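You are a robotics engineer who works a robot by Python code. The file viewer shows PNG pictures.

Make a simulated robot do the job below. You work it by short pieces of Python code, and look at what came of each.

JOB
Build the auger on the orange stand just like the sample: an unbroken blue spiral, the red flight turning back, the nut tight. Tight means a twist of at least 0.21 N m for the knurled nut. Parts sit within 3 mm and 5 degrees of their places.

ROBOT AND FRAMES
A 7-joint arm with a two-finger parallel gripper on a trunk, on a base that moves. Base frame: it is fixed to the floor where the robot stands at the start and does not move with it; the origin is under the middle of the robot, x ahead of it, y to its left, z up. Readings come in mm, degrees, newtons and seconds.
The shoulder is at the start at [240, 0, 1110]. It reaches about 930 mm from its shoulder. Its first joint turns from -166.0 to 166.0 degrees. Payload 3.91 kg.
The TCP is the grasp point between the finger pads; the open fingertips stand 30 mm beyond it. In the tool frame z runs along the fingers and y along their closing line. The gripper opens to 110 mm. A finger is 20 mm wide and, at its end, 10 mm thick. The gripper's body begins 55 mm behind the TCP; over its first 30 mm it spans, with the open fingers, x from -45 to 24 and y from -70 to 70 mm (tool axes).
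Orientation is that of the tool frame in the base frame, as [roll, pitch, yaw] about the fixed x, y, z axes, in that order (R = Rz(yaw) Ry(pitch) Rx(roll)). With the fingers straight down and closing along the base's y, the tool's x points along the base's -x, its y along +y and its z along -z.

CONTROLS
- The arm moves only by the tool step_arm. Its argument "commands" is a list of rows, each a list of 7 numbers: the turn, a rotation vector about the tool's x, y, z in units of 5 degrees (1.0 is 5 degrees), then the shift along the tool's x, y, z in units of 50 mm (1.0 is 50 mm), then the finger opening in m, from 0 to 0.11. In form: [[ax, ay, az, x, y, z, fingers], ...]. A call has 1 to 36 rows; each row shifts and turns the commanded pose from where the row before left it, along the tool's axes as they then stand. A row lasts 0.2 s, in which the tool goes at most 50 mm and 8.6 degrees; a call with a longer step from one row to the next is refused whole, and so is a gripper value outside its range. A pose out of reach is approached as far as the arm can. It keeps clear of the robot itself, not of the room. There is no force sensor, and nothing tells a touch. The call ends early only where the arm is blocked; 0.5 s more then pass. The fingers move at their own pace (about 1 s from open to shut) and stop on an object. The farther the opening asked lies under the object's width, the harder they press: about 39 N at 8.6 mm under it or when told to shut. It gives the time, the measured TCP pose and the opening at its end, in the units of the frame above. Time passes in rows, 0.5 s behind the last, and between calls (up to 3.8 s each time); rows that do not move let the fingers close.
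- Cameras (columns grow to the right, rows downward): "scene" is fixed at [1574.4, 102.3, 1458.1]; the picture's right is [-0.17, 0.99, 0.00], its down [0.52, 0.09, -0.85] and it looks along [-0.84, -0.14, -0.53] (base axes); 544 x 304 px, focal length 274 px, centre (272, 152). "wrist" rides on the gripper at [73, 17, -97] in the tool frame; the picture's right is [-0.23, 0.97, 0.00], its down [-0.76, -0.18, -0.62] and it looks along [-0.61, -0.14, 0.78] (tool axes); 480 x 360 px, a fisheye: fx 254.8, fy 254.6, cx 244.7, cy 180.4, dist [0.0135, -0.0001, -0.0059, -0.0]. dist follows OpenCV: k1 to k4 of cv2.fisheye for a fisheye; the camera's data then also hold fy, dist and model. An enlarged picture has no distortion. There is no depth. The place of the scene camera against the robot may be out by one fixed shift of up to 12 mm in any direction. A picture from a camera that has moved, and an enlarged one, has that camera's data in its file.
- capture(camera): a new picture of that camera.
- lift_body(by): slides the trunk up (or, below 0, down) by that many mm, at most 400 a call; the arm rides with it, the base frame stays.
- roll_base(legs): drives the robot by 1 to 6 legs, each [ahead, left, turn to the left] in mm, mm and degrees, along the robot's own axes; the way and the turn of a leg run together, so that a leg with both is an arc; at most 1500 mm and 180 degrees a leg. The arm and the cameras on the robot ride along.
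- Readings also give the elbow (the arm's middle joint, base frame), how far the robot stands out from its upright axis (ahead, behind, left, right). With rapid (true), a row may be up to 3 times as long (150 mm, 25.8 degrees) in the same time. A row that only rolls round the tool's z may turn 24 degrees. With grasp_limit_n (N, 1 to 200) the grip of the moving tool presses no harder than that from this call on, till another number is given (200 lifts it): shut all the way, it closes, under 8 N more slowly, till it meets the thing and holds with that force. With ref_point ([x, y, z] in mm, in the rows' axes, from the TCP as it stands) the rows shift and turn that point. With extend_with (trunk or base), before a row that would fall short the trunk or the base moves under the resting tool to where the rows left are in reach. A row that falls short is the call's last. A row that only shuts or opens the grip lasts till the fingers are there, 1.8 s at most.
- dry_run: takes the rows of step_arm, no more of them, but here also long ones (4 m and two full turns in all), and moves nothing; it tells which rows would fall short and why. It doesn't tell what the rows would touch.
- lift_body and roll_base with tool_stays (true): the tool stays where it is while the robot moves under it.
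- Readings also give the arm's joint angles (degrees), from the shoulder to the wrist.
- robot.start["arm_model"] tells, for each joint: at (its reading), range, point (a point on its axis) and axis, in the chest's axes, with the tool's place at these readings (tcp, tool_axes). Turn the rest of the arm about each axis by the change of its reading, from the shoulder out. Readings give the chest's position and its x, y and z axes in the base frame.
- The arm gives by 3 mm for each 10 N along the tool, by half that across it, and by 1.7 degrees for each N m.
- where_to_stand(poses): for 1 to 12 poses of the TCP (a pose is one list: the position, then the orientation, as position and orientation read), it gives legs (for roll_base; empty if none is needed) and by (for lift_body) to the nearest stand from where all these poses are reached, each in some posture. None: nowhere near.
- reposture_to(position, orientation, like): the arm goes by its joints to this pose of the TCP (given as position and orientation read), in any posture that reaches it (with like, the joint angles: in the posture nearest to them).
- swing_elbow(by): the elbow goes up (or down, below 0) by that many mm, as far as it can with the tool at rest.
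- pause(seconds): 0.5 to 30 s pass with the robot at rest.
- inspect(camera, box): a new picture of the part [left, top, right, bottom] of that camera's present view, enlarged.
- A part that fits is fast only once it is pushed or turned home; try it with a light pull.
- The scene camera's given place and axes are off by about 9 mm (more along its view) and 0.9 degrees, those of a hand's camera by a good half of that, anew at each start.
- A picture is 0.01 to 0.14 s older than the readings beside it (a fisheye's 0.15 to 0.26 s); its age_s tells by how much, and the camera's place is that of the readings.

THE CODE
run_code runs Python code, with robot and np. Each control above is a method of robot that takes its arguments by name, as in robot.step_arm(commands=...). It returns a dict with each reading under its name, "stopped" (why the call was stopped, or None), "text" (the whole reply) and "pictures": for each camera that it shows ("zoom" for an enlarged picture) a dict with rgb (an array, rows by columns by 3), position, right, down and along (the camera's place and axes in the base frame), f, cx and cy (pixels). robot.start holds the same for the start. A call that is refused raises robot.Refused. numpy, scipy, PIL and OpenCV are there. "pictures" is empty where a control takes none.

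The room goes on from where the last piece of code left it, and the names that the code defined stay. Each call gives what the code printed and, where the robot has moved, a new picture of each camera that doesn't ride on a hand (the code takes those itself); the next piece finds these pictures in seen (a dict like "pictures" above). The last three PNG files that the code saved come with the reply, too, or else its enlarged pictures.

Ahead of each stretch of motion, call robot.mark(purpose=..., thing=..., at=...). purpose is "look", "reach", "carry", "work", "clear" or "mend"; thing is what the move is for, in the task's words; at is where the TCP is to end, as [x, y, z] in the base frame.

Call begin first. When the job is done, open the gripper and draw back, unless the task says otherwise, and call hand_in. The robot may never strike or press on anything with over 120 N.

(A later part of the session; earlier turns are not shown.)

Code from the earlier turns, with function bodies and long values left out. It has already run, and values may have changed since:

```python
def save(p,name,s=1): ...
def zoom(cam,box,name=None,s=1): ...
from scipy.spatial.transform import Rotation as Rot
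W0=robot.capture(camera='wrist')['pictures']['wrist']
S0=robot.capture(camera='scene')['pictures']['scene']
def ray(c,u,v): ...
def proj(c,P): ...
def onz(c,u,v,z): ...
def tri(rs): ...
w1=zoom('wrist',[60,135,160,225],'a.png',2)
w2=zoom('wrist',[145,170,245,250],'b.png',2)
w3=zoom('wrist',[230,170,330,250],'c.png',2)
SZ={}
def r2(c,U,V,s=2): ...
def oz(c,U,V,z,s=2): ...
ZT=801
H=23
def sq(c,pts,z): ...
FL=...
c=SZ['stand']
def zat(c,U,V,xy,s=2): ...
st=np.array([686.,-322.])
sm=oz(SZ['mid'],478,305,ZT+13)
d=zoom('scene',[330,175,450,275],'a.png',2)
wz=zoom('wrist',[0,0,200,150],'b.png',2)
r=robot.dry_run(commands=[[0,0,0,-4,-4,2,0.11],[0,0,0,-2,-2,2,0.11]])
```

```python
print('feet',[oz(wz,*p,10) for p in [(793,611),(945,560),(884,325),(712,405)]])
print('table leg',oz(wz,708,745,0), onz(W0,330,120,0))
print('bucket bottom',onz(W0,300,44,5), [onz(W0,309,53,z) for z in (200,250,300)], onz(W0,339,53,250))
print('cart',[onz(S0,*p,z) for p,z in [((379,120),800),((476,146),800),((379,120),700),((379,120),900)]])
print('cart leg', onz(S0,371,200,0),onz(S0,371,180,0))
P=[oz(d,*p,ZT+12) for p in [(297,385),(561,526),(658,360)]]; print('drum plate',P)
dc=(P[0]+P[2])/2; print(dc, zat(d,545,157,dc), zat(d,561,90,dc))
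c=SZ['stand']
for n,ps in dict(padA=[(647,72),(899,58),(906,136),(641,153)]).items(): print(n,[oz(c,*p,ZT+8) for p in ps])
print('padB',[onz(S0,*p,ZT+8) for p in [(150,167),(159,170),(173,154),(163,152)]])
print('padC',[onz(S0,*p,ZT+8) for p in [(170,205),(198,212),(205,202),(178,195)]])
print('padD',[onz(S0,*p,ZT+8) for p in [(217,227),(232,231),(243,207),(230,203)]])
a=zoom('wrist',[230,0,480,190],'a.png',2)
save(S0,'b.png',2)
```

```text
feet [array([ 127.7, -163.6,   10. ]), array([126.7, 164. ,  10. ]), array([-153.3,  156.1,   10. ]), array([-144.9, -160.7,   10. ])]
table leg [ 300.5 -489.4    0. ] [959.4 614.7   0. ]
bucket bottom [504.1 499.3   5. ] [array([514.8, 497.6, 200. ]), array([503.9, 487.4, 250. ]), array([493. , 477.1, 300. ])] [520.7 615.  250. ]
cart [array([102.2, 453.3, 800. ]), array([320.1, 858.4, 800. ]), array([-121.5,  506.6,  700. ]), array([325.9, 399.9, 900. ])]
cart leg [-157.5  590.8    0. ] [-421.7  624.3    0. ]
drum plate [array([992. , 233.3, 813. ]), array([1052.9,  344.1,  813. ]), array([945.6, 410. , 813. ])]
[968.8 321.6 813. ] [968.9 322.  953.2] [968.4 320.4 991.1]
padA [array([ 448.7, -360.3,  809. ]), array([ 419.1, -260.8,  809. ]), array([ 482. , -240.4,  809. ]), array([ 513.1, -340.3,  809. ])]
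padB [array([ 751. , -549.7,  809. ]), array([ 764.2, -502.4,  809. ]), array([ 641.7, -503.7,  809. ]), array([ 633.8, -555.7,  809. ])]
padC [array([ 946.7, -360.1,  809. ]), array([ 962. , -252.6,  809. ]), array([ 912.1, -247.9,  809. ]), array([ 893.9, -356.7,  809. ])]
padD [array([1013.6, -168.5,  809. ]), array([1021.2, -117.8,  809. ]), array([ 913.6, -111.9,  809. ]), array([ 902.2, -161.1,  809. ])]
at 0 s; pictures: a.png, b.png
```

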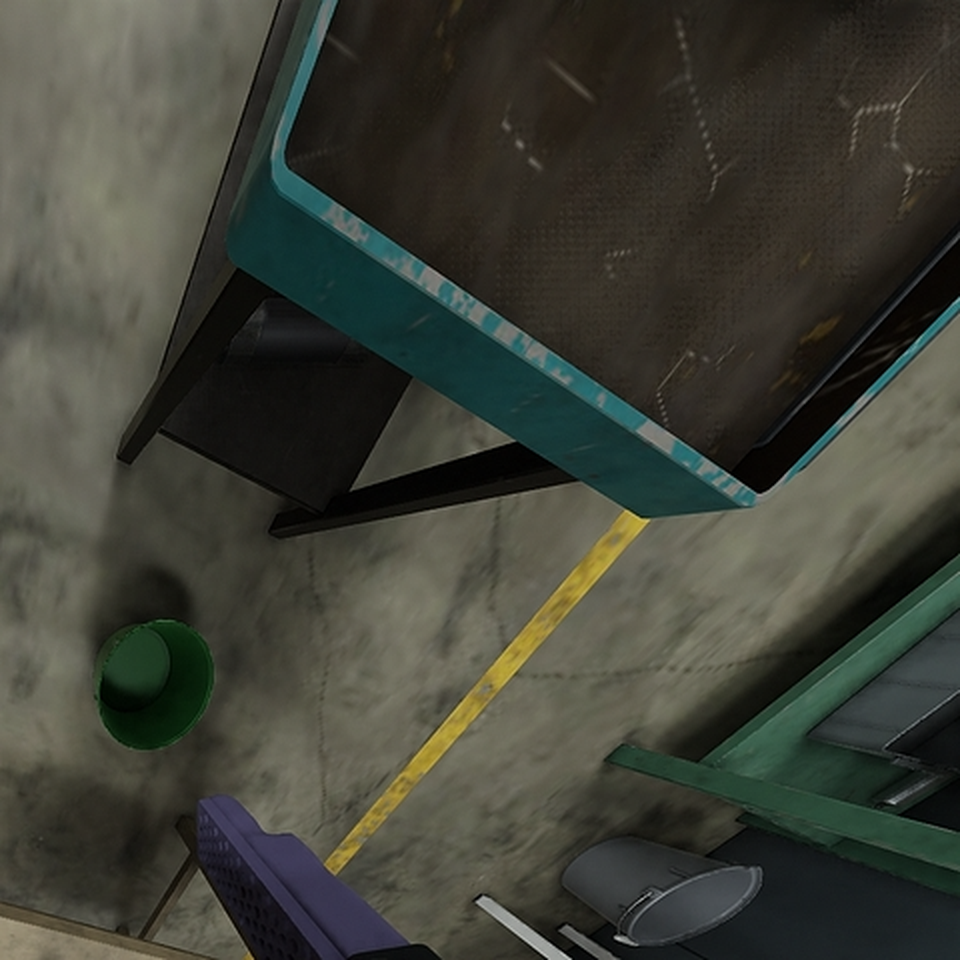

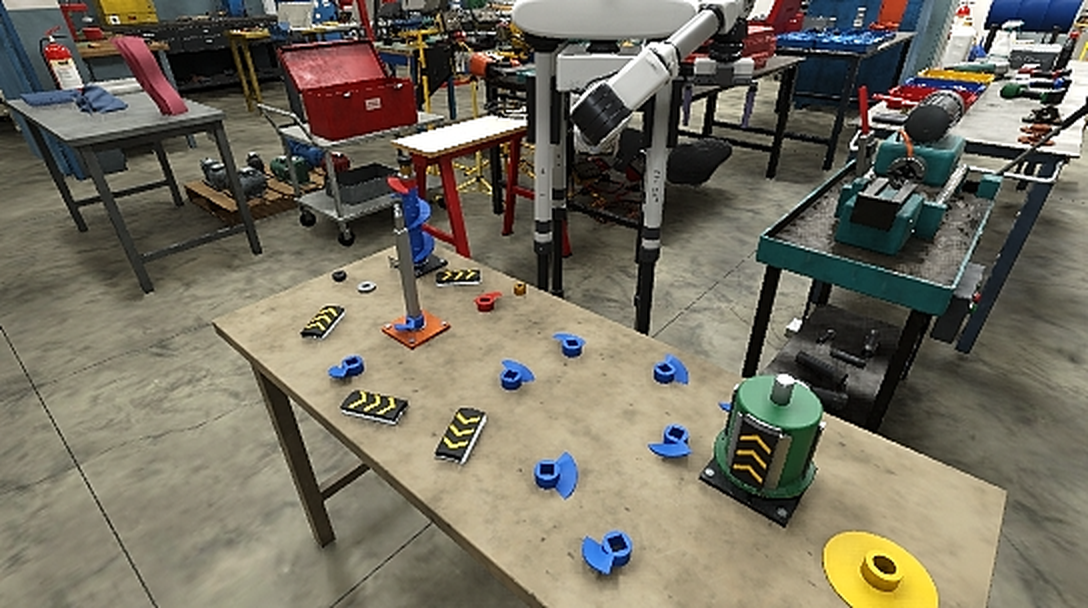

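```python
print('cart corner1',*tri([ray(S0,379,118.5),r2(a,274,176)]))
print('cart corner2',*tri([ray(S0,476,144),r2(a,757,503)]))
print('cart feet',oz(a,124,462,0),oz(a,275,533,0))
print('cart far corner',onz(S0,432,77,830),onz(S0,432,77,800))
AM=robot.start['arm_model']
JP=np.array(AM['point']);JA=np.array(AM['axis']);JA/=np.linalg.norm(JA,axis=1)[:,None];J0=np.array(AM['at']);JR=np.array(AM['range'])
T0=np.array(AM['tcp']);R0=np.array(AM['tool_axes']).T
def rod(a,t):
    K=np.array([[0,-a[2],a[1]],[a[2],0,-a[0]],[-a[1],a[0],0]]);return np.eye(3)+np.sin(t)*K+(1-np.cos(t))*K@K
def fk(q):
    R=np.eye(3);t=np.zeros(3);pts=[];ax=[]
    for i in range(7):
        pts.append(R@JP[i]+t);ax.append(R@JA[i])
        Ri=rod(JA[i],np.radians(q[i]-J0[i]))
        t=t+R@(JP[i]-Ri@JP[i]);R=R@Ri
    return R@T0+t,R@R0,np.array(pts),np.array(ax)
np.set_printoptions(precision=2,suppress=True)
print(fk(np.zeros(7)))
print(fk([0,90,0,0,0,0,0])[2])
print(fk([0,0,0,90,0,0,0])[2])
```

```text
cart corner1 [129.6 449.2 822.4] [np.float64(4.433205036907995), np.float64(4.433205036908059)]
cart corner2 [356.6 831.  827.3] [np.float64(2.661373578250748), np.float64(2.6613735782512022)]
cart feet [129.9 506.1   0. ] [313.4 819.1   0. ]
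cart far corner [-702.6  960.   830. ] [-811.4 1000.9  800. ]
(array([ 100.01,    0.09, -925.  ]), array([[-1.,  0., -0.],
       [ 0.,  1.,  0.],
       [ 0.,  0., -1.]]), array([[ 100.  ,    0.  ,  100.  ],
       [ 100.  ,    0.  ,    0.  ],
       [ 100.03,   -0.04, -107.98],
       [ 135.32,    0.  , -360.  ],
       [ 100.03,   -0.  , -475.16],
       [ 100.03,    0.09, -720.  ],
       [ 100.06,    0.02, -790.  ]]), array([[ 0.,  0., -1.],
       [-0., -1.,  0.],
       [-0.,  0., -1.],
       [-0., -1., -0.],
       [ 0.,  0., -1.],
       [-0., -1., -0.],
       [-0.,  0., -1.]]))
[[100.     0.   100.  ]
 [100.     0.     0.  ]
 [207.98  -0.05   0.03]
 [460.    -0.03  35.32]
 [575.16  -0.05   0.03]
 [820.     0.01   0.03]
 [890.    -0.06   0.06]]
[[ 100.      0.    100.  ]
 [ 100.      0.      0.  ]
 [ 100.03   -0.04 -107.98]
 [ 135.32    0.   -360.  ]
 [ 250.48   -0.02 -395.29]
 [ 495.32    0.04 -395.29]
 [ 565.32   -0.04 -395.26]]
at 0 s; pictures: none, as the robot has not moved
```

```python
def Rz(a): return rod(np.array([0,0,1.]),np.radians(a))
def Rtool(h,th):
    h=np.radians(h);th=np.radians(th)
    z=np.array([np.sin(th)*np.cos(h),np.sin(th)*np.sin(h),-np.cos(th)]);x=np.array([np.cos(th)*np.cos(h),np.cos(th)*np.sin(h),np.sin(th)])
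    return np.stack([x,np.cross(z,x),z],1)
def wrap(a): return (np.asarray(a)+180)%360-180
L1=np.hypot(360,35.3);OFF=np.degrees(np.arctan2(35.3,360))
def ik(p,R,base,psi):
    # base=(x,y,heading,shoulder z); psi 0 = elbow up, + = elbow to the right. returns list of (q,S,E,W)
    Rb=Rz(base[2]);S=np.array([base[0],base[1],0])+Rb@np.array([240,0,0])+[0,0,base[3]]
    W=p-205*R[:,2];v=W-S;D=np.linalg.norm(v)
    if D>=2*L1-1: return []
    n=v/D;up=np.array([0,0,1.])-n[2]*n;up/=np.linalg.norm(up);rt=np.cross(n,up)
    e=np.cos(np.radians(psi))*up+np.sin(np.radians(psi))*rt
    al=np.arccos(D/2/L1)
    # elbow offset is to the inside of the bend
    E=S+L1*(np.cos(al)*n+np.sin(al)*e)
    o=np.radians(OFF)
    ua=np.cos(al+o)*n+np.sin(al+o)*e; fa=np.cos(al+o)*n-np.sin(al+o)*e
    q4=2*np.degrees(al+o)
    bend=fa-(fa@ua)*ua;bend/=np.linalg.norm(bend)
    # frame after joint 3: x=bend, z=-ua
    F3=Rb.T@np.stack([bend,np.cross(-ua,bend),-ua],1)
    out=[]
    uc=Rb.T@ua
    q2=np.degrees(np.arccos(-uc[2]));q1=-np.degrees(np.arctan2(uc[1],uc[0]))
    F2=Rz(-q1)@rod(np.array([0,-1.,0]),np.radians(q2));M=F2.T@F3;q3=-np.degrees(np.arctan2(M[1,0],M[0,0]))
    F4=F3@rod(np.array([0,-1.,0]),np.radians(q4))
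    M=F4.T@Rb.T@R@np.diag([-1,1,-1.])
    t=-M[:,2]
    for s in (1,-1):
        q6=s*np.degrees(np.arccos(np.clip(-t[2],-1,1)));q5=-np.degrees(np.arctan2(s*t[1],s*t[0]))
        N=(Rz(-q5)@rod(np.array([0,-1.,0]),np.radians(q6))).T@M;q7=-np.degrees(np.arctan2(N[1,0],N[0,0]))
        out.append((np.array([q1,q2,q3,q4,q5,q6,q7]),S,E,W))
    return out
def margin(q): return min((q-JR[:,0]).min(),(JR[:,1]-q).min())
p0=np.array(robot.start['position']);Rs=Rot.from_euler('xyz',robot.start['orientation'],degrees=True).as_matrix()
for psi in range(90,140,5):
    print(psi,[ (o[0].round(0),o[2].round(0)) for o in ik(p0,Rs,(0,0,0,1110),psi)][0])
```

```text
90 (array([  3., 110., -48., 124., -48., 110., -44.]), array([ 572.,   11., 1254.]))
95 (array([ -1., 107., -46., 124., -49., 113., -40.]), array([ 578.,   29., 1236.]))
100 (array([ -4., 103., -45., 124., -50., 116., -37.]), array([ 582.,   47., 1218.]))
105 (array([ -7., 100., -43., 124., -51., 120., -34.]), array([ 584.,   66., 1200.]))
110 (array([-10.,  97., -41., 124., -52., 123., -31.]), array([ 584.,   86., 1183.]))
115 (array([-14.,  95., -39., 124., -52., 127., -27.]), array([ 581.,  106., 1166.]))
120 (array([-17.,  92., -37., 124., -52., 130., -24.]), array([ 577.,  126., 1150.]))
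125 (array([-21.,  89., -35., 124., -52., 134., -20.]), array([ 570.,  146., 1134.]))
130 (array([-24.,  87., -32., 124., -52., 137., -17.]), array([ 561.,  166., 1120.]))
135 (array([-28.,  85., -30., 124., -51., 141., -12.]), array([ 550.,  186., 1106.]))
at 0 s; pictures: none, as the robot has not moved
```

```python
ST=np.array([686.,-324.]);SM=np.array([410.,-422.]);DR=np.array([969.,322.])
def dcyl(P,xy,r,zt):
    dr=np.hypot(P[:,0]-xy[0],P[:,1]-xy[1])-r;dz=P[:,2]-zt
    return np.where((dr>0)&(dz>0),np.hypot(dr,dz),np.maximum(dr,dz))
def obst(P,stack=True):
    return np.minimum.reduce([dcyl(P,ST,15,1080),dcyl(P,SM,46,1085),dcyl(P,DR,80,955),dcyl(P,DR,15,992)])
def armclear(S,E,W,p,R):
    t=np.linspace(0,1,10)[:,None]
    P=np.vstack([S+(E-S)*t,E+(W-E)*t,W+R[:,2]*np.linspace(0,70,4)[:,None]]);r=np.r_[np.full(10,70),np.linspace(70,50,10),55,50,45,45]
    return min((obst(P)-r).min(),(P[:,2]-r-ZT).min())
def feas(p,R,base,mg=5,cl=25):
    out=[]
    for psi in range(-180,180,5):
        for k,(q,S,E,W) in enumerate(ik(p,R,base,psi)):
            if margin(q)>mg and armclear(S,E,W,p,R)>cl: out.append((psi,k,q))
    return out
def rng(f):
    s=''
    for k in (0,1):
        ps=[a for a,b,_ in f if b==k]
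        if not ps: continue
        segs=np.split(np.array(ps),np.where(np.diff(ps)>5)[0]+1)
        s+=' %s:'%'+-'[k]+','.join('[%d,%d]'%(g[0],g[-1]) for g in segs)
    return s
TH=55;DD=20
def hp(xy,z,h,th=TH,dd=DD):
    R=Rtool(h,th);return np.array([xy[0],xy[1],z])-dd*R[:,2],R
KP={'f2':hp((822,-89),817,10),'f3':hp((707,8),817,44),'f4':hp((756,186),817,-30),'f5':hp((808,321),817,-32),'f6':hp((918,202),817,-10),'f7':hp((1026,12),817,-50),'f8':hp((1131,121),817,-40),
'sA_hi':hp(ST,1110,-5),'sA_lo':hp(ST,850,-5),'sB_hi':hp(ST,1110,-95),'sB_lo':hp(ST,850,-95),'sC_hi':hp(ST,1110,-30),'sC_lo':hp(ST,890,-30),
'f1':hp((835,-391),817,-45,0),'washer':hp((542,-503),810,-30,0),'nut':hp((513,-585),810,-30,0),'red':hp((580,-202),817,3,0),'sleeve':hp((493,-145),817,-30,0),'top':hp(ST,1110,-30,0)}
def uv(u,v): return (Rz(-28.5)@[u,v,0])[:2]
for base in [(*uv(130,200),-28.5,1110),(*uv(130,200),-28.5,1160)]:
    print(base)
    for k,(p,R) in KP.items(): print('  ',k,rng(feas(p,R,base)))
```

```text
(np.float64(209.6779766979772), np.float64(113.73278369864397), -28.5, 1110)
   f2 
   f3 
   f4  +:[-105,-45] -:[-105,-65],[-55,-40],[40,60]
   f5  +:[-120,-40],[40,65] -:[-120,-70],[-40,-40],[40,65]
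   f6  +:[-115,-75],[-50,-40],[40,85] -:[-105,-40],[40,115]
   f7  +:[-120,-40],[40,95] -:[-120,-70],[-50,-40],[40,120]
   f8 
   sA_hi  +:[70,130] -:[70,75]
   sA_lo  +:[-65,-45],[80,120] -:[-65,-45],[115,120]
   sB_hi  +:[-160,-70] -:[-70,-70]
   sB_lo  +:[-120,-65],[-55,-45],[45,65] -:[-120,-120],[-75,-45],[45,65]
   sC_hi 
   sC_lo 
   f1  +:[-125,-35] -:[-125,-35]
   washer  +:[-50,-40] -:[-50,-40]
   nut  +:[-55,-35] -:[-55,-35]
   red 
   sleeve 
   top  +:[-95,-75],[75,95] -:[-95,-75],[75,95]
(np.float64(209.6779766979772), np.float64(113.73278369864397), -28.5, 1160)
   f2  +:[55,55],[120,125] -:[-125,-55],[55,60],[110,125]
   f3 
   f4  +:[-100,-50] -:[-100,-65],[-55,-45],[45,65]
   f5  +:[-130,-45],[45,70] -:[-130,-70],[-45,-45],[45,70]
   f6  +:[-125,-80],[-55,-45],[45,75] -:[-105,-45],[45,125]
   f7  +:[-135,-45],[45,90] -:[-135,-70],[-55,-45],[45,135]
   f8 
   sA_hi  +:[65,165] -:[65,70]
   sA_lo  +:[-70,-45],[80,125] -:[-70,-45],[105,125]
   sB_hi  +:[-165,-65] -:[-65,-65]
   sB_lo  +:[-125,-70],[-60,-45],[45,65] -:[-125,-110],[-80,-45],[45,65]
   sC_hi 
   sC_lo 
   f1  +:[-135,-40] -:[-135,-40]
   washer  +:[-55,-35] -:[-55,-35]
   nut  +:[-140,-140],[-60,-40] -:[-140,-140],[-60,-40]
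   red 
   sleeve 
   top  +:[-95,-70],[70,95] -:[-95,-70],[70,95]
at 0 s; pictures: none, as the robot has not moved
```

```python
def ikv(p,R,base,psis):
    Rb=Rz(base[2]);S=np.array([base[0],base[1],0])+Rb@np.array([240,0,0])+[0,0,base[3]]
    W=p-205*R[:,2];v=W-S;D=np.linalg.norm(v)
    if D>=2*L1-1: return None
    n=v/D;up=np.array([0,0,1.])-n[2]*n;up/=np.linalg.norm(up);rt=np.cross(n,up)
    ps=np.radians(psis)[:,None];e=np.cos(ps)*up+np.sin(ps)*rt
    al=np.arccos(D/2/L1);E=S+L1*(np.cos(al)*n+np.sin(al)*e);b=al+np.radians(OFF)
    ua=(np.cos(b)*n+np.sin(b)*e)@Rb;fa=(np.cos(b)*n-np.sin(b)*e)@Rb;Rc=Rb.T@R
    dot=lambda a,b:(a*b).sum(-1)
    bend=fa-dot(fa,ua)[:,None]*ua;bend/=np.linalg.norm(bend,axis=1)[:,None]
    q2=np.arccos(-ua[:,2]);a1=np.arctan2(ua[:,1],ua[:,0])
    x2=np.stack([np.cos(q2)*np.cos(a1),np.cos(q2)*np.sin(a1),np.sin(q2)],1);y2=np.cross(-ua,x2)
    q3=-np.arctan2(dot(bend,y2),dot(bend,x2));y3=np.cross(-ua,bend);x4=np.cross(y3,-fa)
    t=Rc[:,2];Q=[]
    for s in (1,-1):
        q6=s*np.arccos(np.clip(fa@t,-1,1));a5=np.arctan2(s*(y3@t),s*(x4@t))
        y5=-np.sin(a5)[:,None]*x4+np.cos(a5)[:,None]*y3;x6=np.cross(y5,-t)
        q7=-np.arctan2(y5@(-Rc[:,0]),x6@(-Rc[:,0]))
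        Q.append(np.degrees(np.stack([-a1,q2,q3,np.full(len(q2),2*b),-a5,q6,q7],1)))
    return np.array(Q),S,E,W
PS=np.arange(-175,180,5.)
def clearv(S,E,W,R):
    t=np.linspace(0,1,10)[None,:,None]
    P=np.concatenate([S+(E-S)[:,None]*t,E[:,None]+(W-E)[:,None]*t,np.broadcast_to(W+R[:,2]*np.linspace(0,70,4)[:,None],(len(E),4,3))],1)
    r=np.r_[np.full(10,70),np.linspace(70,50,10),55,50,45,45]
    o=obst(P.reshape(-1,3)).reshape(len(E),-1)
    return np.minimum((o-r).min(1),(P[:,:,2]-r-ZT).min(1))
def feasv(p,R,base,mg=5,cl=25):
    o=ikv(p,R,base,PS)
    if o is None: return np.zeros((2,len(PS)),bool),None
    Q,S,E,W=o
    m=np.minimum(Q-JR[:,0],JR[:,1]-Q).min(2)
    return (m>mg)&(clearv(S,E,W,R)>cl)[None],Q
def rngv(F,side=0):
    s=''
    for k in (0,1):
        ps=PS[F[k]&(PS*side>=0)]
        if not len(ps): continue
        segs=np.split(ps,np.where(np.diff(ps)>5)[0]+1)
        s+=' %s'%'+-'[k]+','.join('[%d,%d]'%(g[0],g[-1]) for g in segs)
    return s
print(ikv(p0,Rs,(0,0,0,1110),np.array([95.]))[0])
for base in [(0,0,0,1160),(*uv(0,200),-28.5,1160),(*uv(50,100),-28.5,1160),(*uv(100,350),-28.5,1160)]:
    print(np.round(base))
    for h in range(-130,41,15):
        print('  ',h,'hi',rngv(feasv(*hp(ST,1100,h),base)[0]),' | lo',rngv(feasv(*hp(ST,850,h),base)[0]))
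```

```text
[[[  -0.54  106.57  -46.33  123.73  -49.07  113.1   -40.36]]

 [[  -0.54  106.57  -46.33  123.73  130.93 -113.1   139.64]]]
[   0    0    0 1160]
   -130 hi  +[-150,-55] -[-150,-80]  | lo  +[-160,-40],[40,60] -[-160,-70],[40,60]
   -115 hi  +[-160,-60] -[-160,-75]  | lo  +[-145,-40],[40,70] -[-145,-70],[40,70]
   -100 hi  +[-170,-60],[60,60] -[-170,-70],[60,60]  | lo  +[-135,-40],[40,70] -[-135,-70],[-45,-40],[40,70]
   -85 hi  +[-175,-65],[65,70] -[-175,-150],[-95,-65],[65,70]  | lo  +[-130,-40],[40,65] -[-130,-65],[-55,-40],[40,65]
   -70 hi  +[-175,-65],[65,90] -[-115,-65],[65,90]  | lo  +[-130,-75],[-55,-40],[40,65] -[-100,-40],[40,65],[105,130]
   -55 hi  +[-170,-65],[65,100] -[-150,-65],[65,100]  | lo  +[-130,-95],[40,60] -[-130,-40],[40,60],[95,130]
   -40 hi  +[-155,-65],[65,140] -[-160,-65],[65,160]  | lo  -[-130,-40],[40,55],[85,130]
   -25 hi  +[-130,-65],[65,165] -[-140,-65],[65,155]  | lo  -[-130,-40],[40,45],[80,130]
   -10 hi  +[-105,-65],[65,125],[145,175] -[-105,-65],[65,125]  | lo  +[-75,-40],[110,130] -[-130,-40],[110,120]
   5 hi  +[-80,-65],[65,115],[170,175] -[-80,-65],[170,175]  | lo 
   20 hi  +[-65,-65],[65,110] -[-65,-65],[65,110]  | lo 
   35 hi  +[60,105] -[75,105]  | lo 
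[  95.  176.  -28. 1160.]
   -130 hi  +[-155,-60] -[-155,-75]  | lo  +[-145,-40],[40,65] -[-145,-70],[40,65]
   -115 hi  +[-165,-60] -[-165,-75]  | lo  +[-135,-40],[40,70] -[-135,-70],[-45,-40],[40,70]
   -100 hi  +[-170,-65],[65,65] -[-170,-65],[65,65]  | lo  +[-130,-40],[40,85] -[-130,-70],[-55,-40],[40,85]
   -85 hi  +[-175,-65],[65,80] -[-175,-175],[65,80]  | lo  +[-130,-70],[-55,-40],[40,75],[85,85] -[-130,-125],[-85,-40],[40,75],[85,130]
   -70 hi  +[-170,-65],[65,105] -[-145,-65],[65,105]  | lo  +[-130,-85],[-40,-40],[40,70] -[-125,-40],[40,130]
   -55 hi  +[-165,-65],[65,135] -[-160,-65],[65,140]  | lo  -[-130,-40],[40,130]
   -40 hi  +[-140,-65],[65,160] -[-150,-65],[65,160]  | lo  -[-130,-40],[40,130]
   -25 hi  +[-115,-65],[65,170] -[-115,-65],[65,150]  | lo  +[-65,-40],[95,130] -[-130,-40],[40,130]
   -10 hi  +[-85,-65],[65,175] -[-85,-65],[65,105]  | lo  +[-85,-40],[40,55],[75,130] -[-130,-40],[40,95]
   5 hi  +[-70,-65],[65,170] -[-70,-65],[65,105],[145,170]  | lo 
   20 hi  +[-60,-60],[60,115] -[-60,-60],[70,115]  | lo 
   35 hi  +[60,110] -[75,110]  | lo 
[  92.   64.  -28. 1160.]
   -130 hi  +[-150,-60] -[-150,-80]  | lo  +[-140,-40] -[-140,-70]
   -115 hi  +[-160,-65] -[-160,-75]  | lo  +[-135,-40],[40,45] -[-135,-70],[-40,-40],[40,45]
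   -100 hi  +[-165,-65] -[-165,-70]  | lo  +[-130,-40],[40,65] -[-130,-70],[-50,-40],[40,65]
   -85 hi  +[-165,-65],[65,65] -[-85,-65],[65,65]  | lo  +[-130,-65],[40,65] -[-130,-40],[40,65]
   -70 hi  +[-160,-65],[65,75] -[-130,-65],[65,75]  | lo  +[-125,-80],[-55,-40],[40,60] -[-100,-40],[40,60],[125,125]
   -55 hi  +[-155,-65],[65,95] -[-155,-65],[65,95]  | lo  +[-125,-110],[45,50] -[-125,-45],[45,55],[115,125]
   -40 hi   | lo  -[-125,-45],[45,45],[105,125]
   -25 hi   | lo  -[-125,-45],[100,125]
   -10 hi  +[-90,-65],[65,110] -[-90,-65],[65,110]  | lo  +[-65,-45],[115,125] -[-125,-45],[115,120]
   5 hi  +[-70,-65],[65,110] -[-70,-65]  | lo 
   20 hi  +[65,105] -[65,105]  | lo 
   35 hi  +[65,105] -[70,105]  | lo 
[ 255.  260.  -28. 1160.]
   -130 hi  +[-165,-65] -[-165,-70]  | lo  +[-135,-40],[40,70] -[-135,-70],[-45,-40],[40,70]
   -115 hi  +[-170,-65],[65,65] -[-170,-155],[-95,-65],[65,65]  | lo  +[-130,-45],[40,85] -[-130,-65],[-55,-40],[40,85]
   -100 hi  +[-170,-65],[65,85] -[-115,-65],[65,85]  | lo  +[-130,-75],[-55,-40],[40,85] -[-100,-40],[40,130]
   -85 hi  +[-165,-65],[65,110] -[-150,-65],[65,110]  | lo  +[-130,-100],[40,60] -[-130,-40],[40,130]
   -70 hi  +[-160,-65],[65,140] -[-160,-65],[65,140]  | lo  -[-125,-40],[40,125]
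   -55 hi  +[-130,-65],[65,160] -[-130,-65],[65,160]  | lo  -[-125,-40],[40,125]
   -40 hi  +[-100,-65],[65,165] -[-100,-65],[65,145]  | lo  +[-70,-40],[40,45],[90,130] -[-130,-40],[40,125]
   -25 hi  +[-80,-65],[65,170] -[-80,-65]  | lo  +[-85,-40],[40,55],[70,130] -[-130,-40],[40,85],[125,130]
   -10 hi  +[-65,-65],[65,170] -[-65,-65],[65,170]  | lo  +[-80,-40],[40,130] -[-80,-40],[40,55],[65,130]
   5 hi  +[60,165] -[70,165]  | lo 
   20 hi  +[60,155] -[75,155]  | lo 
   35 hi  +[55,140] -[80,140]  | lo
at 0 s; pictures: none, as the robot has not moved
```

```python
FP={'f1':(835.5,-390.7,-46),'f2':(822.3,-88.8,165),'f3':(707,8.1,-160.5),'f4':(756.2,186.1,125.5),'f5':(808,321,-32),'f6':(918.5,202.1,-21),'f7':(1026.3,12.1,97.5),'f8':(1130.6,120.8,-62.5),'red':(579.5,-202.5,183)}
def show(base):
    print('BASE',np.round(base))
    for k,(x,y,b) in FP.items():
        if k in('f1','red'): continue
        hb=wrap(b) if abs(wrap(b))<90 else wrap(b+180)
        for dl in ((0,25,50,70) if abs(wrap(b))<90 else (25,50)):
            print('  ',k,dl,hb+dl,rngv(feasv(*hp((x,y),818,hb+dl),base)[0]))
    for k,xy in dict(f1=(835,-391),washer=(542,-503),nut=(513,-585),red=(580,-202),sleeve=(493,-145)).items():
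        print('  ',k,rngv(feasv(*hp(xy,812,-30,0),base)[0]))
    for z in (1020,1100): print('   top',z,rngv(feasv(*hp(ST,z,-30,0),base)[0]))
show((*uv(60,230),-28.5,1160))
show((*uv(120,330),-50,1160))
```

```text
BASE [ 162.  173.  -28. 1160.]
   f2 25 10  +[-65,-50],[50,55],[95,125] -[-125,-50],[50,65],[85,115]
   f2 50 35  +[-75,-45],[55,65],[85,125] -[-75,-45],[45,60],[85,125]
   f3 25 44.5  +[50,125] -[-60,-50],[50,125]
   f3 50 69.5  +[45,70],[80,125] -[-60,-45],[65,70],[80,125]
   f4 25 -29.5  +[-125,-70],[-60,-50],[55,70] -[-125,-90],[-70,-50],[50,70]
   f4 50 -4.5  +[-120,-120],[-60,-55] -[-120,-55],[55,130]
   f5 0 -32  +[-130,-45],[45,75] -[-130,-70],[-50,-45],[45,75]
   f5 25 -7  +[-125,-75],[-60,-45],[45,80] -[-125,-125],[-90,-45],[45,125]
   f5 50 18  -[-125,-45],[45,125]
   f5 70 38  -[-125,-45],[45,125]
   f6 0 -21  +[-130,-75],[-60,-45],[45,80] -[-130,-130],[-90,-45],[45,130]
   f6 25 4  -[-125,-45],[45,125]
   f6 50 29  +[125,125] -[-125,-45],[45,125]
   f6 70 49  +[-80,-45],[45,55],[75,130] -[-130,-45],[45,95]
   f7 25 -57.5 
   f7 50 -32.5  +[-135,-70],[-50,-45],[45,80] -[-105,-45],[45,135]
   f8 0 -62.5 
   f8 25 -37.5 
   f8 50 -12.5  +[-155,-100],[-65,-60],[45,85] -[-120,-100],[-65,-45],[45,155]
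   f8 70 7.5  +[-90,-45],[55,115] -[-150,-45],[45,150]
   f1  +[-140,-40] -[-140,-40]
   washer  +[-140,-120],[-60,-40] -[-140,-120],[-60,-40]
   nut  +[-95,-75] -[-95,-75]
   red  +[-120,-45],[45,120] -[-120,-45],[45,120]
   sleeve 
   top 1020  +[-105,-65],[65,105] -[-105,-65],[65,105]
   top 1100  +[-100,-70],[70,100] -[-100,-70],[70,100]
BASE [ 263.  233.  -50. 1160.]
   f2 25 10  +[-65,-50],[50,60],[100,125] -[-125,-50],[50,65],[90,115]
   f2 50 35  +[-70,-50],[60,65],[90,125] -[-70,-45],[45,65],[90,125]
   f3 25 44.5  +[60,130] -[-60,-60],[60,60],[70,130]
   f3 50 69.5  +[-55,-50],[50,65],[85,125] -[-65,-50],[60,65],[85,125]
   f4 25 -29.5  +[-60,-50],[65,65] -[-65,-50],[50,65]
   f4 50 -4.5  +[-65,-60],[130,130] -[-70,-60],[60,130]
   f5 0 -32  +[-75,-45],[45,70] -[-75,-70],[-45,-45],[45,70]
   f5 25 -7  +[-60,-45],[45,85] -[-65,-45],[45,95]
   f5 50 18  -[-80,-50],[50,125]
   f5 70 38  -[-100,-50],[50,125]
   f6 0 -21  +[-125,-75],[-60,-45],[45,80] -[-125,-125],[-90,-45],[45,125]
   f6 25 4  -[-125,-45],[45,125]
   f6 50 29  -[-125,-45],[45,125]
   f6 70 49  +[-75,-45],[45,55],[90,125] -[-125,-45],[45,75],[90,105]
   f7 25 -57.5 
   f7 50 -32.5  +[-130,-75],[-50,-45],[45,75] -[-105,-45],[45,130]
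   f8 0 -62.5 
   f8 25 -37.5 
   f8 50 -12.5  +[-140,-115],[45,80] -[-125,-115],[-50,-45],[45,140]
   f8 70 7.5  -[-140,-45],[45,140]
   f1  +[-145,-40] -[-145,-40]
   washer  +[-55,-40] -[-55,-40]
   nut  +[-130,-120],[-70,-40] -[-130,-120],[-70,-40]
   red  +[-120,-45],[45,120] -[-120,-45],[45,120]
   sleeve 
   top 1020  +[-105,-65],[65,105] -[-105,-65],[65,105]
   top 1100  +[-100,-70],[70,100] -[-100,-70],[70,100]
at 0 s; pictures: none, as the robot has not moved
```

```python
def score(p,R,base,lo=-100,hi=-60):
    # best joint margin over a band of left elbow swings, '-' wrist branch; also keeps off the wrist singularity
    ps=np.arange(lo,hi+1,5.)
    o=ikv(p,R,base,ps)
    if o is None: return -99,None
    Q,S,E,W=o;Q=Q[1]
    m=np.minimum(Q-JR[:,0],JR[:,1]-Q).min(1);m=np.minimum(m,-Q[:,5]-10);m=np.minimum(m,(clearv(S,E,W,R)-15))
    m=np.minimum(m,Q[:,3]-15)
    i=m.argmax();return m[i],ps[i]
from scipy.optimize import linear_sum_assignment
SL=[-31+90*i for i in range(9)]
def plan(base,verbose=False):
    cs={}
    def stand(h,i):
        h=int(round(wrap(h)/3)*3)
        if not -160<h<5: return -99
        if ('hi',h) not in cs: cs['hi',h]=min(score(*hp(ST,1100,h),base)[0],score(*hp(ST,1000,h),base)[0],score(*hp(ST,860,h),base)[0])
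        return cs['hi',h]
    names=['f2','f3','f4','f5','f6','f7','f8'];M=np.full((7,7),-99.);B={}
    for a,k in enumerate(names):
        x,y,b=FP[k]
        for dl in [0,10,20,30,40,50,60,200,210,220,230,240]:
            h=wrap(b+dl)
            if not -150<h<70: continue
            s=score(*hp((x,y),818,h),base)[0]
            for i in range(1,8):
                t=min(s,stand(SL[i]+dl,i))-0.01*abs(dl%180-30)
                if t>M[a,i-1]: M[a,i-1]=t;B[a,i-1]=(dl,float(h),float(wrap(SL[i]+dl)),round(s),round(stand(SL[i]+dl,i)))
    r,c=linear_sum_assignment(np.exp(-np.clip(M,-30,30)/3))
    if verbose:
        for i in np.argsort(c): print('  slot',c[i]+2,names[r[i]],B.get((r[i],c[i])))
    return M[r,c].min(),M[r,c].mean()
for u in (-40,0,40,80,120):
    print(u,[ (v,tuple(np.round(plan((*uv(u,v),-28.5,1160))).astype(int).tolist())) for v in (100,150,200,250,300)])
```

```text
-40 [(100, (-99, 6)), (150, (-99, 7)), (200, (13, 22)), (250, (15, 22)), (300, (13, 23))]
0 [(100, (-99, 4)), (150, (12, 21)), (200, (18, 23)), (250, (14, 22)), (300, (10, 21))]
40 [(100, (6, 20)), (150, (14, 22)), (200, (20, 22)), (250, (14, 22)), (300, (8, 21))]
80 [(100, (9, 20)), (150, (16, 21)), (200, (16, 21)), (250, (9, 20)), (300, (7, 16))]
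120 [(100, (10, 17)), (150, (11, 18)), (200, (10, 19)), (250, (7, 18)), (300, (5, 17))]
at 0 s; pictures: none, as the robot has not moved
```

```python
for u,v,zs in [(30,200,1160),(30,200,1110),(40,180,1160)]:
    base=(*uv(u,v),-28.5,zs);print(np.round(base),plan(base,True))
    for k,xy in dict(f1=(835,-391),washer=(542,-503),nut=(513,-585),red=(580,-202),sleeve=(493,-145)).items():
        print('  ',k,rngv(feasv(*hp(xy,812,-30,0),base)[0]))
    for z in (1020,1100): print('   top',z,rngv(feasv(*hp(ST,z,-30,0),base)[0]))
```

```text
slot 2 f4 (200, -34.5, -101.0, 22, 22)
  slot 3 f6 (60, 39.0, -151.0, 34, 23)
  slot 4 f5 (0, -32.0, -121.0, 31, 36)
  slot 5 f7 (240, -22.5, -151.0, 20, 23)
  slot 6 f2 (200, 5.0, -101.0, 23, 22)
  slot 7 f8 (60, -2.5, -151.0, 20, 23)
  slot 8 f3 (20, -140.5, -101.0, 29, 22)
[ 122.  161.  -28. 1160.] (np.float64(20.036859261823814), np.float64(22.591952962079894))
   f1  +[-110,-65] -[-110,-65]
   washer  +[-140,-100],[-75,-40] -[-140,-100],[-75,-40]
   nut 
   red  +[-120,-45],[45,120] -[-120,-45],[45,120]
   sleeve 
   top 1020  +[-105,-60],[60,100] -[-105,-60],[60,100]
   top 1100  +[-100,-70],[70,100] -[-100,-70],[70,100]
  slot 2 f4 (200, -34.5, -101.0, 20, 21)
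  slot 3 f8 (60, -2.5, -151.0, 25, 20)
  slot 4 f6 (10, -11.0, -111.0, 23, 28)
  slot 5 f7 (240, -22.5, -151.0, 25, 20)
  slot 6 f2 (200, 5.0, -101.0, 19, 21)
  slot 7 f3 (60, -100.5, -151.0, 35, 20)
  slot 8 f5 (0, -32.0, -121.0, 33, 32)
[ 122.  161.  -28. 1110.] (np.float64(18.780488437650085), np.float64(21.899852352738968))
   f1  +[-120,-60] -[-120,-60]
   washer  +[-130,-110],[-70,-35] -[-130,-110],[-70,-35]
   nut 
   red  +[-115,-55],[55,115] -[-115,-55],[55,115]
   sleeve 
   top 1020  +[-100,-65],[65,95] -[-100,-65],[65,95]
   top 1100  +[-95,-75],[75,95] -[-95,-75],[75,95]
  slot 2 f4 (200, -34.5, -101.0, 24, 24)
  slot 3 f8 (60, -2.5, -151.0, 19, 23)
  slot 4 f3 (20, -140.5, -101.0, 27, 24)
  slot 5 f7 (240, -22.5, -151.0, 19, 23)
  slot 6 f2 (200, 5.0, -101.0, 22, 24)
  slot 7 f6 (60, 39.0, -151.0, 36, 23)
  slot 8 f5 (0, -32.0, -121.0, 33, 34)
[ 121.  139.  -28. 1160.] (np.float64(18.44065346984452), np.float64(23.18005658252471))
   f1  +[-115,-55] -[-115,-55]
   washer  +[-135,-110],[-65,-40] -[-135,-110],[-65,-40]
   nut  +[-95,-75] -[-95,-75]
   red  +[-120,-45],[45,120] -[-120,-45],[45,120]
   sleeve 
   top 1020  +[-105,-65],[65,100] -[-105,-65],[65,100]
   top 1100  +[-100,-70],[70,100] -[-100,-70],[70,100]
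at 0 s; pictures: none, as the robot has not moved
```

```python
for base in [(93,47,0,1155),(60,30,0,1155)]:
    print(base)
    print('stand',[(h,round(min(score(*hp(ST,z,h),base)[0] for z in (1100,1000,860)))) for h in range(-160,6,10)])
    print('stand hi',[(h,round(min(score(*hp(ST,z,h),base)[0] for z in (1100,)))) for h in range(-160,6,10)])
    for k,(x,y,b) in FP.items():
        print(k,[(dl,int(wrap(b+dl)),round(score(*hp((x,y),818,wrap(b+dl)),base)[0])) for dl in [0,10,20,30,40,50,60,200,210,220,230,240] if -170<wrap(b+dl)<70])
```

```text
(93, 47, 0, 1155)
stand [(-160, 18), (-150, 23), (-140, 25), (-130, 29), (-120, 35), (-110, 29), (-100, 20), (-90, -3), (-80, 16), (-70, 14), (-60, 11), (-50, 10), (-40, 10), (-30, 12), (-20, 15), (-10, 11), (0, 7)]
stand hi [(-160, 18), (-150, 23), (-140, 25), (-130, 29), (-120, 35), (-110, 29), (-100, 20), (-90, 7), (-80, 16), (-70, 15), (-60, 13), (-50, 11), (-40, 11), (-30, 13), (-20, 16), (-10, 11), (0, 7)]
f1 [(0, -46, -17), (10, -36, -46), (20, -26, -74), (30, -16, -57), (40, -6, -48), (50, 4, -50), (60, 14, -52), (240, -166, -99)]
f2 [(30, -165, 7), (40, -155, 14), (50, -145, 20), (60, -135, 26), (200, 5, 23), (210, 15, 22), (220, 25, 20), (230, 35, 18), (240, 45, 16)]
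f3 [(0, -160, 23), (10, -150, 25), (20, -140, 29), (30, -130, 32), (40, -120, 36), (50, -110, 41), (60, -100, 39), (200, 39, 9), (210, 49, 9), (220, 59, 9), (230, 69, 9)]
f4 [(200, -34, 22), (210, -24, 4), (220, -14, 17), (230, -4, 14), (240, 5, 12)]
f5 [(0, -32, 31), (10, -22, 23), (20, -12, 2), (30, -2, 17), (40, 8, 27), (50, 18, 28), (60, 28, 27), (230, -162, -99), (240, -152, -99)]
f6 [(0, -21, 7), (10, -11, 21), (20, -1, 30), (30, 9, 37), (40, 19, 37), (50, 29, 38), (60, 39, 34), (220, -161, -99), (230, -151, -99), (240, -141, -99)]
f7 [(200, -62, -1), (210, -52, 23), (220, -42, 18), (230, -32, 7), (240, -22, 21)]
f8 [(0, -62, -99), (10, -52, -99), (20, -42, -69), (30, -32, -48), (40, -22, -19), (50, -12, 11), (60, -2, 21)]
red [(10, -167, 35), (20, -157, 39), (30, -147, 38), (40, -137, 33), (50, -127, 28), (60, -117, 23), (200, 23, 8), (210, 33, 4), (220, 43, -16), (230, 53, -23), (240, 63, -14)]
(60, 30, 0, 1155)
stand [(-160, 15), (-150, 22), (-140, 24), (-130, 28), (-120, 33), (-110, 33), (-100, 25), (-90, 10), (-80, 5), (-70, 18), (-60, 14), (-50, 12), (-40, 12), (-30, 13), (-20, 16), (-10, 15), (0, 11)]
stand hi [(-160, 15), (-150, 22), (-140, 24), (-130, 28), (-120, 33), (-110, 33), (-100, 25), (-90, 12), (-80, 5), (-70, 19), (-60, 15), (-50, 14), (-40, 13), (-30, 14), (-20, 17), (-10, 15), (0, 11)]
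f1 [(0, -46, -17), (10, -36, -46), (20, -26, -74), (30, -16, -57), (40, -6, -45), (50, 4, -44), (60, 14, -43), (240, -166, -99)]
f2 [(30, -165, -99), (40, -155, 2), (50, -145, 13), (60, -135, 21), (200, 5, 27), (210, 15, 25), (220, 25, 22), (230, 35, 19), (240, 45, 19)]
f3 [(0, -160, 20), (10, -150, 22), (20, -140, 25), (30, -130, 29), (40, -120, 34), (50, -110, 38), (60, -100, 43), (200, 39, 12), (210, 49, 11), (220, 59, 10), (230, 69, 9)]
f4 [(200, -34, 23), (210, -24, 3), (220, -14, 17), (230, -4, 20), (240, 5, 17)]
f5 [(0, -32, 32), (10, -22, 23), (20, -12, 6), (30, -2, 15), (40, 8, 25), (50, 18, 34), (60, 28, 33), (230, -162, -99), (240, -152, -99)]
f6 [(0, -21, -1), (10, -11, 17), (20, -1, 27), (30, 9, 37), (40, 19, 43), (50, 29, 43), (60, 39, 38), (220, -161, -99), (230, -151, -99), (240, -141, -99)]
f7 [(200, -62, -1), (210, -52, 23), (220, -42, 20), (230, -32, -1), (240, -22, 18)]
f8 [(0, -62, -99), (10, -52, -99), (20, -42, -99), (30, -32, -99), (40, -22, -19), (50, -12, 0), (60, -2, 16)]
red [(10, -167, 32), (20, -157, 36), (30, -147, 40), (40, -137, 38), (50, -127, 33), (60, -117, 28), (200, 23, 8), (210, 33, 4), (220, 43, -16), (230, 53, -23), (240, 63, -14)]
at 0 s; pictures: none, as the robot has not moved
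```

```python
np.set_printoptions(precision=0,suppress=True,linewidth=200)
base=(93,47,0,1155)
for z in (1100,860):
  for h in range(-160,6,20):
    Q=ikv(*hp(ST,z,h),base,np.array([-80.]))[0][:,0]; print(z,h,Q[0],Q[1][4:])
for k,h in [('f2',5),('f2',-135),('f3',-140),('f3',-100),('f3',40),('f4',-34),('f4',-4),('f5',-32),('f5',8),('f6',-21),('f6',9),('f7',-52),('f7',-22),('f8',-2)]:
    Q=ikv(*hp(FP[k][:2],818,h),base,np.array([-80.]))[0][:,0]; print(k,h,Q[0],Q[1][4:])
for z in (812,1020,1100):
    Q=ikv(*hp(ST,z,-30,0),base,np.array([-80.]))[0][:,0]; print('top',z,Q[0],Q[1][4:])
```

```text
1100 -160 [ -7. 102.  94.  75.  23.  92.  92.] [-157.  -92.  -88.]
1100 -140 [-18. 102.  92.  90.  24.  72.  79.] [-156.  -72. -101.]
1100 -120 [-27. 103.  89. 104.  31.  52.  61.] [-149.  -52. -119.]
1100 -100 [-34. 104.  87. 117.  53.  35.  29.] [-127.  -35. -151.]
1100 -80 [-35. 104.  84. 128.  95.  33. -24.] [-85. -33. 156.]
1100 -60 [-30. 104.  82. 134. 122.  51. -64.] [-58. -51. 116.]
1100 -40 [-20. 104.  82. 136. 129.  76. -85.] [-51. -76.  95.]
1100 -20 [  -8.  104.   83.  131.  129.   99. -101.] [-51. -99.  79.]
1100 0 [   3.  104.   86.  121.  124.  116. -115.] [ -56. -116.   65.]
860 -160 [ -4.  83. 107.  69.  35.  82. 107.] [-145.  -82.  -73.]
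860 -140 [-15.  84. 109.  85.  35.  62.  94.] [-145.  -62.  -86.]
860 -120 [-23.  85. 111.  99.  40.  40.  78.] [-140.  -40. -102.]
860 -100 [-29.  86. 113. 112.  68.  20.  41.] [-112.  -20. -139.]
860 -80 [-29.  87. 116. 123. 148.  22. -49.] [-32. -22. 131.]
860 -60 [-24.  87. 118. 129. 170.  46. -84.] [-10. -46.  96.]
860 -40 [ -13.   87.  118.  130.  170.   72. -101.] [-10. -72.  79.]
860 -20 [  -1.   87.  117.  125.  160.   93. -116.] [-20. -93.  64.]
860 0 [   9.   86.  114.  116.  147.  107. -129.] [ -33. -107.   51.]
f2 5 [ -35.   84.  122.  124.  169.   86. -114.] [-11. -86.  66.]
f2 -135 [-31.  79. 108.  62.  38.  87. 114.] [-142.  -87.  -66.]
f3 -140 [-53.  81. 112.  89.  45.  85. 114.] [-135.  -85.  -66.]
f3 -100 [-73.  83. 117. 109.  44.  53.  93.] [-136.  -53.  -87.]
f3 40 [ -31.   84.  127.  133.  149.  117. -149.] [ -31. -117.   31.]
f4 -34 [-101.   83.  121.  121.   85.   15.   32.] [ -95.  -15. -148.]
f4 -4 [ -98.   84.  127.  133. -179.   37.  -79.] [  1. -37. 101.]
f5 -32 [-97.  82. 114.  97.  45.  28.  71.] [-135.  -28. -109.]
f5 8 [-98.  83. 119. 117. 169.  31. -75.] [-11. -31. 105.]
f6 -21 [-78.  82. 115. 101. 125.  14. -24.] [-55. -14. 156.]
f6 9 [-72.  83. 117. 110. 169.  47. -89.] [-11. -47.  91.]
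f7 -52 [-46.  80. 109.  71.  41.  25.  64.] [-139.  -25. -116.]
f7 -22 [-48.  81. 112.  89. 151.  23. -63.] [-29. -23. 117.]
f8 -2 [-39.  79. 108.  62. 142.  25. -62.] [-38. -25. 118.]
top 812 [ -2.  89. 106.  98.  93.  74. -67.] [-87. -74. 113.]
top 1020 [ -4. 104.  89.  99.  76.  89. -65.] [-104.  -89.  115.]
top 1100 [ -4. 110.  83.  95.  70.  95. -63.] [-110.  -95.  117.]
at 0 s; pictures: none, as the robot has not moved
```

```python
def fkb(q,base):
    p,R,pts,_=fk(q);Rb=Rz(base[2]);o=np.array([base[0],base[1],base[3]])+Rb@[140,0,0]
    return o+Rb@p,Rb@R,o+pts@Rb.T
qs=np.array(robot.start['joint angles'])
pt,Rt=hp((756-33,186+22),818+190,-34)
for psi in (-60,-70,-80,-90):
    Q=ikv(pt,Rt,base,np.array([float(psi)]))[0][0,0];print(psi,Q)
qt=ikv(pt,Rt,base,np.array([-80.]))[0][0,0]
pa=fkb(qs,base)[0]
for t in np.linspace(0,1,11):
    q=qs+(qt-qs)*t;p,R,pts=fkb(q,base);u=(pt-pa)/np.linalg.norm(pt-pa);s=np.clip((p-pa)@u,0,np.linalg.norm(pt-pa))
    print(q,p,round(np.linalg.norm(p-pa-s*u)),'E',pts[3],'W',pts[5])
```

```text
-60 [-110.  116.  106.  132.   18.   16.   72.]
-70 [-112.  107.  101.  132.   45.   21.   47.]
-80 [-114.   98.   97.  132.   61.   29.   34.]
-90 [-114.   89.   93.  132.   71.   37.   27.]
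[ -1. 106. -46. 124. -49. 114. -40.] [ 443.  304. 1238.] 0 E [ 672.   78. 1277.] W [ 443.  304. 1443.]
[-12. 105. -32. 125. -38. 105. -32.] [ 337.  272. 1295.] 124 E [ 661.  137. 1278.] W [ 392.  249. 1492.]
[-24. 104. -17. 126. -27.  97. -25.] [ 269.  190. 1347.] 234 E [ 641.  192. 1277.] W [ 375.  180. 1522.]
[-35. 104.  -3. 126. -16.  88. -18.] [ 259.   81. 1383.] 324 E [ 613.  243. 1273.] W [ 395.  114. 1532.]
[-46. 103.  11. 127.  -5.  80. -10.] [ 309.  -22. 1396.] 387 E [ 577.  289. 1268.] W [ 444.   67. 1521.]
[-57. 102.  25. 128.   6.  71.  -3.] [ 406.  -90. 1383.] 421 E [ 533.  330. 1261.] W [ 509.   51. 1490.]
[-69. 101.  40. 129.  17.  63.   4.] [ 524. -105. 1343.] 419 E [ 481.  363. 1251.] W [ 573.   69. 1441.]
[-80. 100.  54. 130.  28.  54.  12.] [ 633.  -64. 1280.] 362 E [ 423.  387. 1240.] W [ 620.  116. 1377.]
[-91. 100.  68. 131.  39.  46.  19.] [ 708.   18. 1201.] 261 E [ 360.  400. 1228.] W [ 638.  182. 1302.]
[-102.   99.   82.  131.   50.   37.   27.] [ 734.  120. 1111.] 135 E [ 292.  401. 1214.] W [ 621.  253. 1220.]
[-114.   98.   97.  132.   61.   29.   34.] [ 709.  217. 1020.] 0 E [ 223.  388. 1201.] W [ 570.  311. 1137.]
at 0 s; pictures: none, as the robot has not moved
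```

```python
np.set_printoptions(precision=1,suppress=True,linewidth=200)
LOG=[]
def upd(r):
    global CUR
    CUR=r;LOG.append({k:v for k,v in r.items() if k!='pictures'});return r
def pose(r=None):
    r=r or CUR
    return np.array(r['position'],float),Rot.from_euler('xyz',r['orientation'],degrees=True).as_matrix()
def eul(R): return Rot.from_matrix(R).as_euler('xyz',degrees=True).tolist()
VIEWS=[dict(name='start',r=robot.start,full=W0,z=[w1,w2,w3])]
b0=(0,0,0,1155)
pt,Rt=hp((756-25-93,186+17-47),818+200,-34)
qt=ikv(pt,Rt,b0,np.array([-78.]))[0][0,0];print(pt,qt)
robot.mark(purpose='reach',thing='blue flight',at=(pt+[93,47,0]).tolist())
r=upd(robot.lift_body(by=45));print(r['text'])
try:
    r=upd(robot.reposture_to(position=pt.tolist(),orientation=eul(Rt),like=qt.tolist()));print(r['text'])
except robot.Refused as e: print('refused',e)
```

```text
[ 624.4  165.2 1029.5] [-111.9  100.4   96.1  132.1   59.    27.1   33.3]
clock: 0.9
position: [348.7, 257.7, 1238.5]
orientation: [179.9, 0.1, -180.0]
opening: 110.2
joint angles: [-1.0, 106.1, -46.0, 123.7, -49.1, 113.7, -39.9]
elbow: [579.2, 31.9, 1277.1]
trunk travel left (down, up): [-670.0, 12.0]
robot x, y, heading: [-0.4, 2.1, -0.0]
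stands out: [652.0, 340.0, 340.0, 340.0]
chest position: [139.2, 1.5, 1153.9]
chest axes: [[1.0, 0.0, 0.0003], [0.0, 1.0, 0.0], [-0.0003, 0.0, 1.0]]
clock: 7.9
position: [623.6, 165.8, 1029.7]
orientation: [-180.0, -55.0, -33.9]
opening: 110.2
joint angles: [-112.0, 100.2, 96.2, 132.1, 59.3, 27.1, 33.1]
elbow: [139.6, 342.4, 1216.3]
trunk travel left (down, up): [-670.0, 12.0]
robot x, y, heading: [-0.4, 2.1, -0.0]
stands out: [686.0, 340.0, 407.0, 340.0]
chest position: [140.3, -0.6, 1156.2]
chest axes: [[1.0, 0.0, 0.0], [0.0, 1.0, 0.0001], [0.0, -0.0001, 1.0]]
at 8 s; pictures: scene
```

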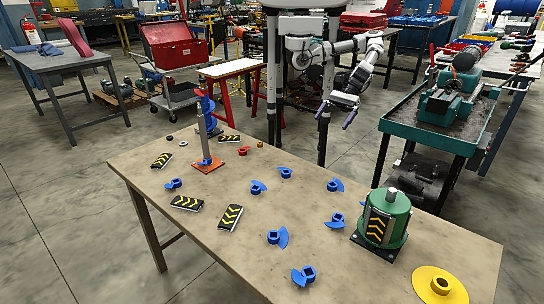

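```python
g=zoom('scene',[310,70,400,135],'a.png',2)
W1=robot.capture(camera='wrist')['pictures']['wrist'];save(W1,'b.png',2)
print({k:v for k,v in W1.items() if k!='rgb'})
```

```text
{'position': array([ 584.4,  171.5, 1145.1]), 'right': array([-0.7, -0.7, -0.2]), 'down': array([-0.7,  0.7, -0.3]), 'along': array([ 0.3, -0. , -0.9]), 'f': 254.8, 'cx': 244.7, 'cy': 180.4, 'fy': 254.6, 'dist': array([ 0., -0., -0., -0.]), 'model': 'fisheye', 'age_s': 0.175}
at 8 s; pictures: a.png, b.png
```

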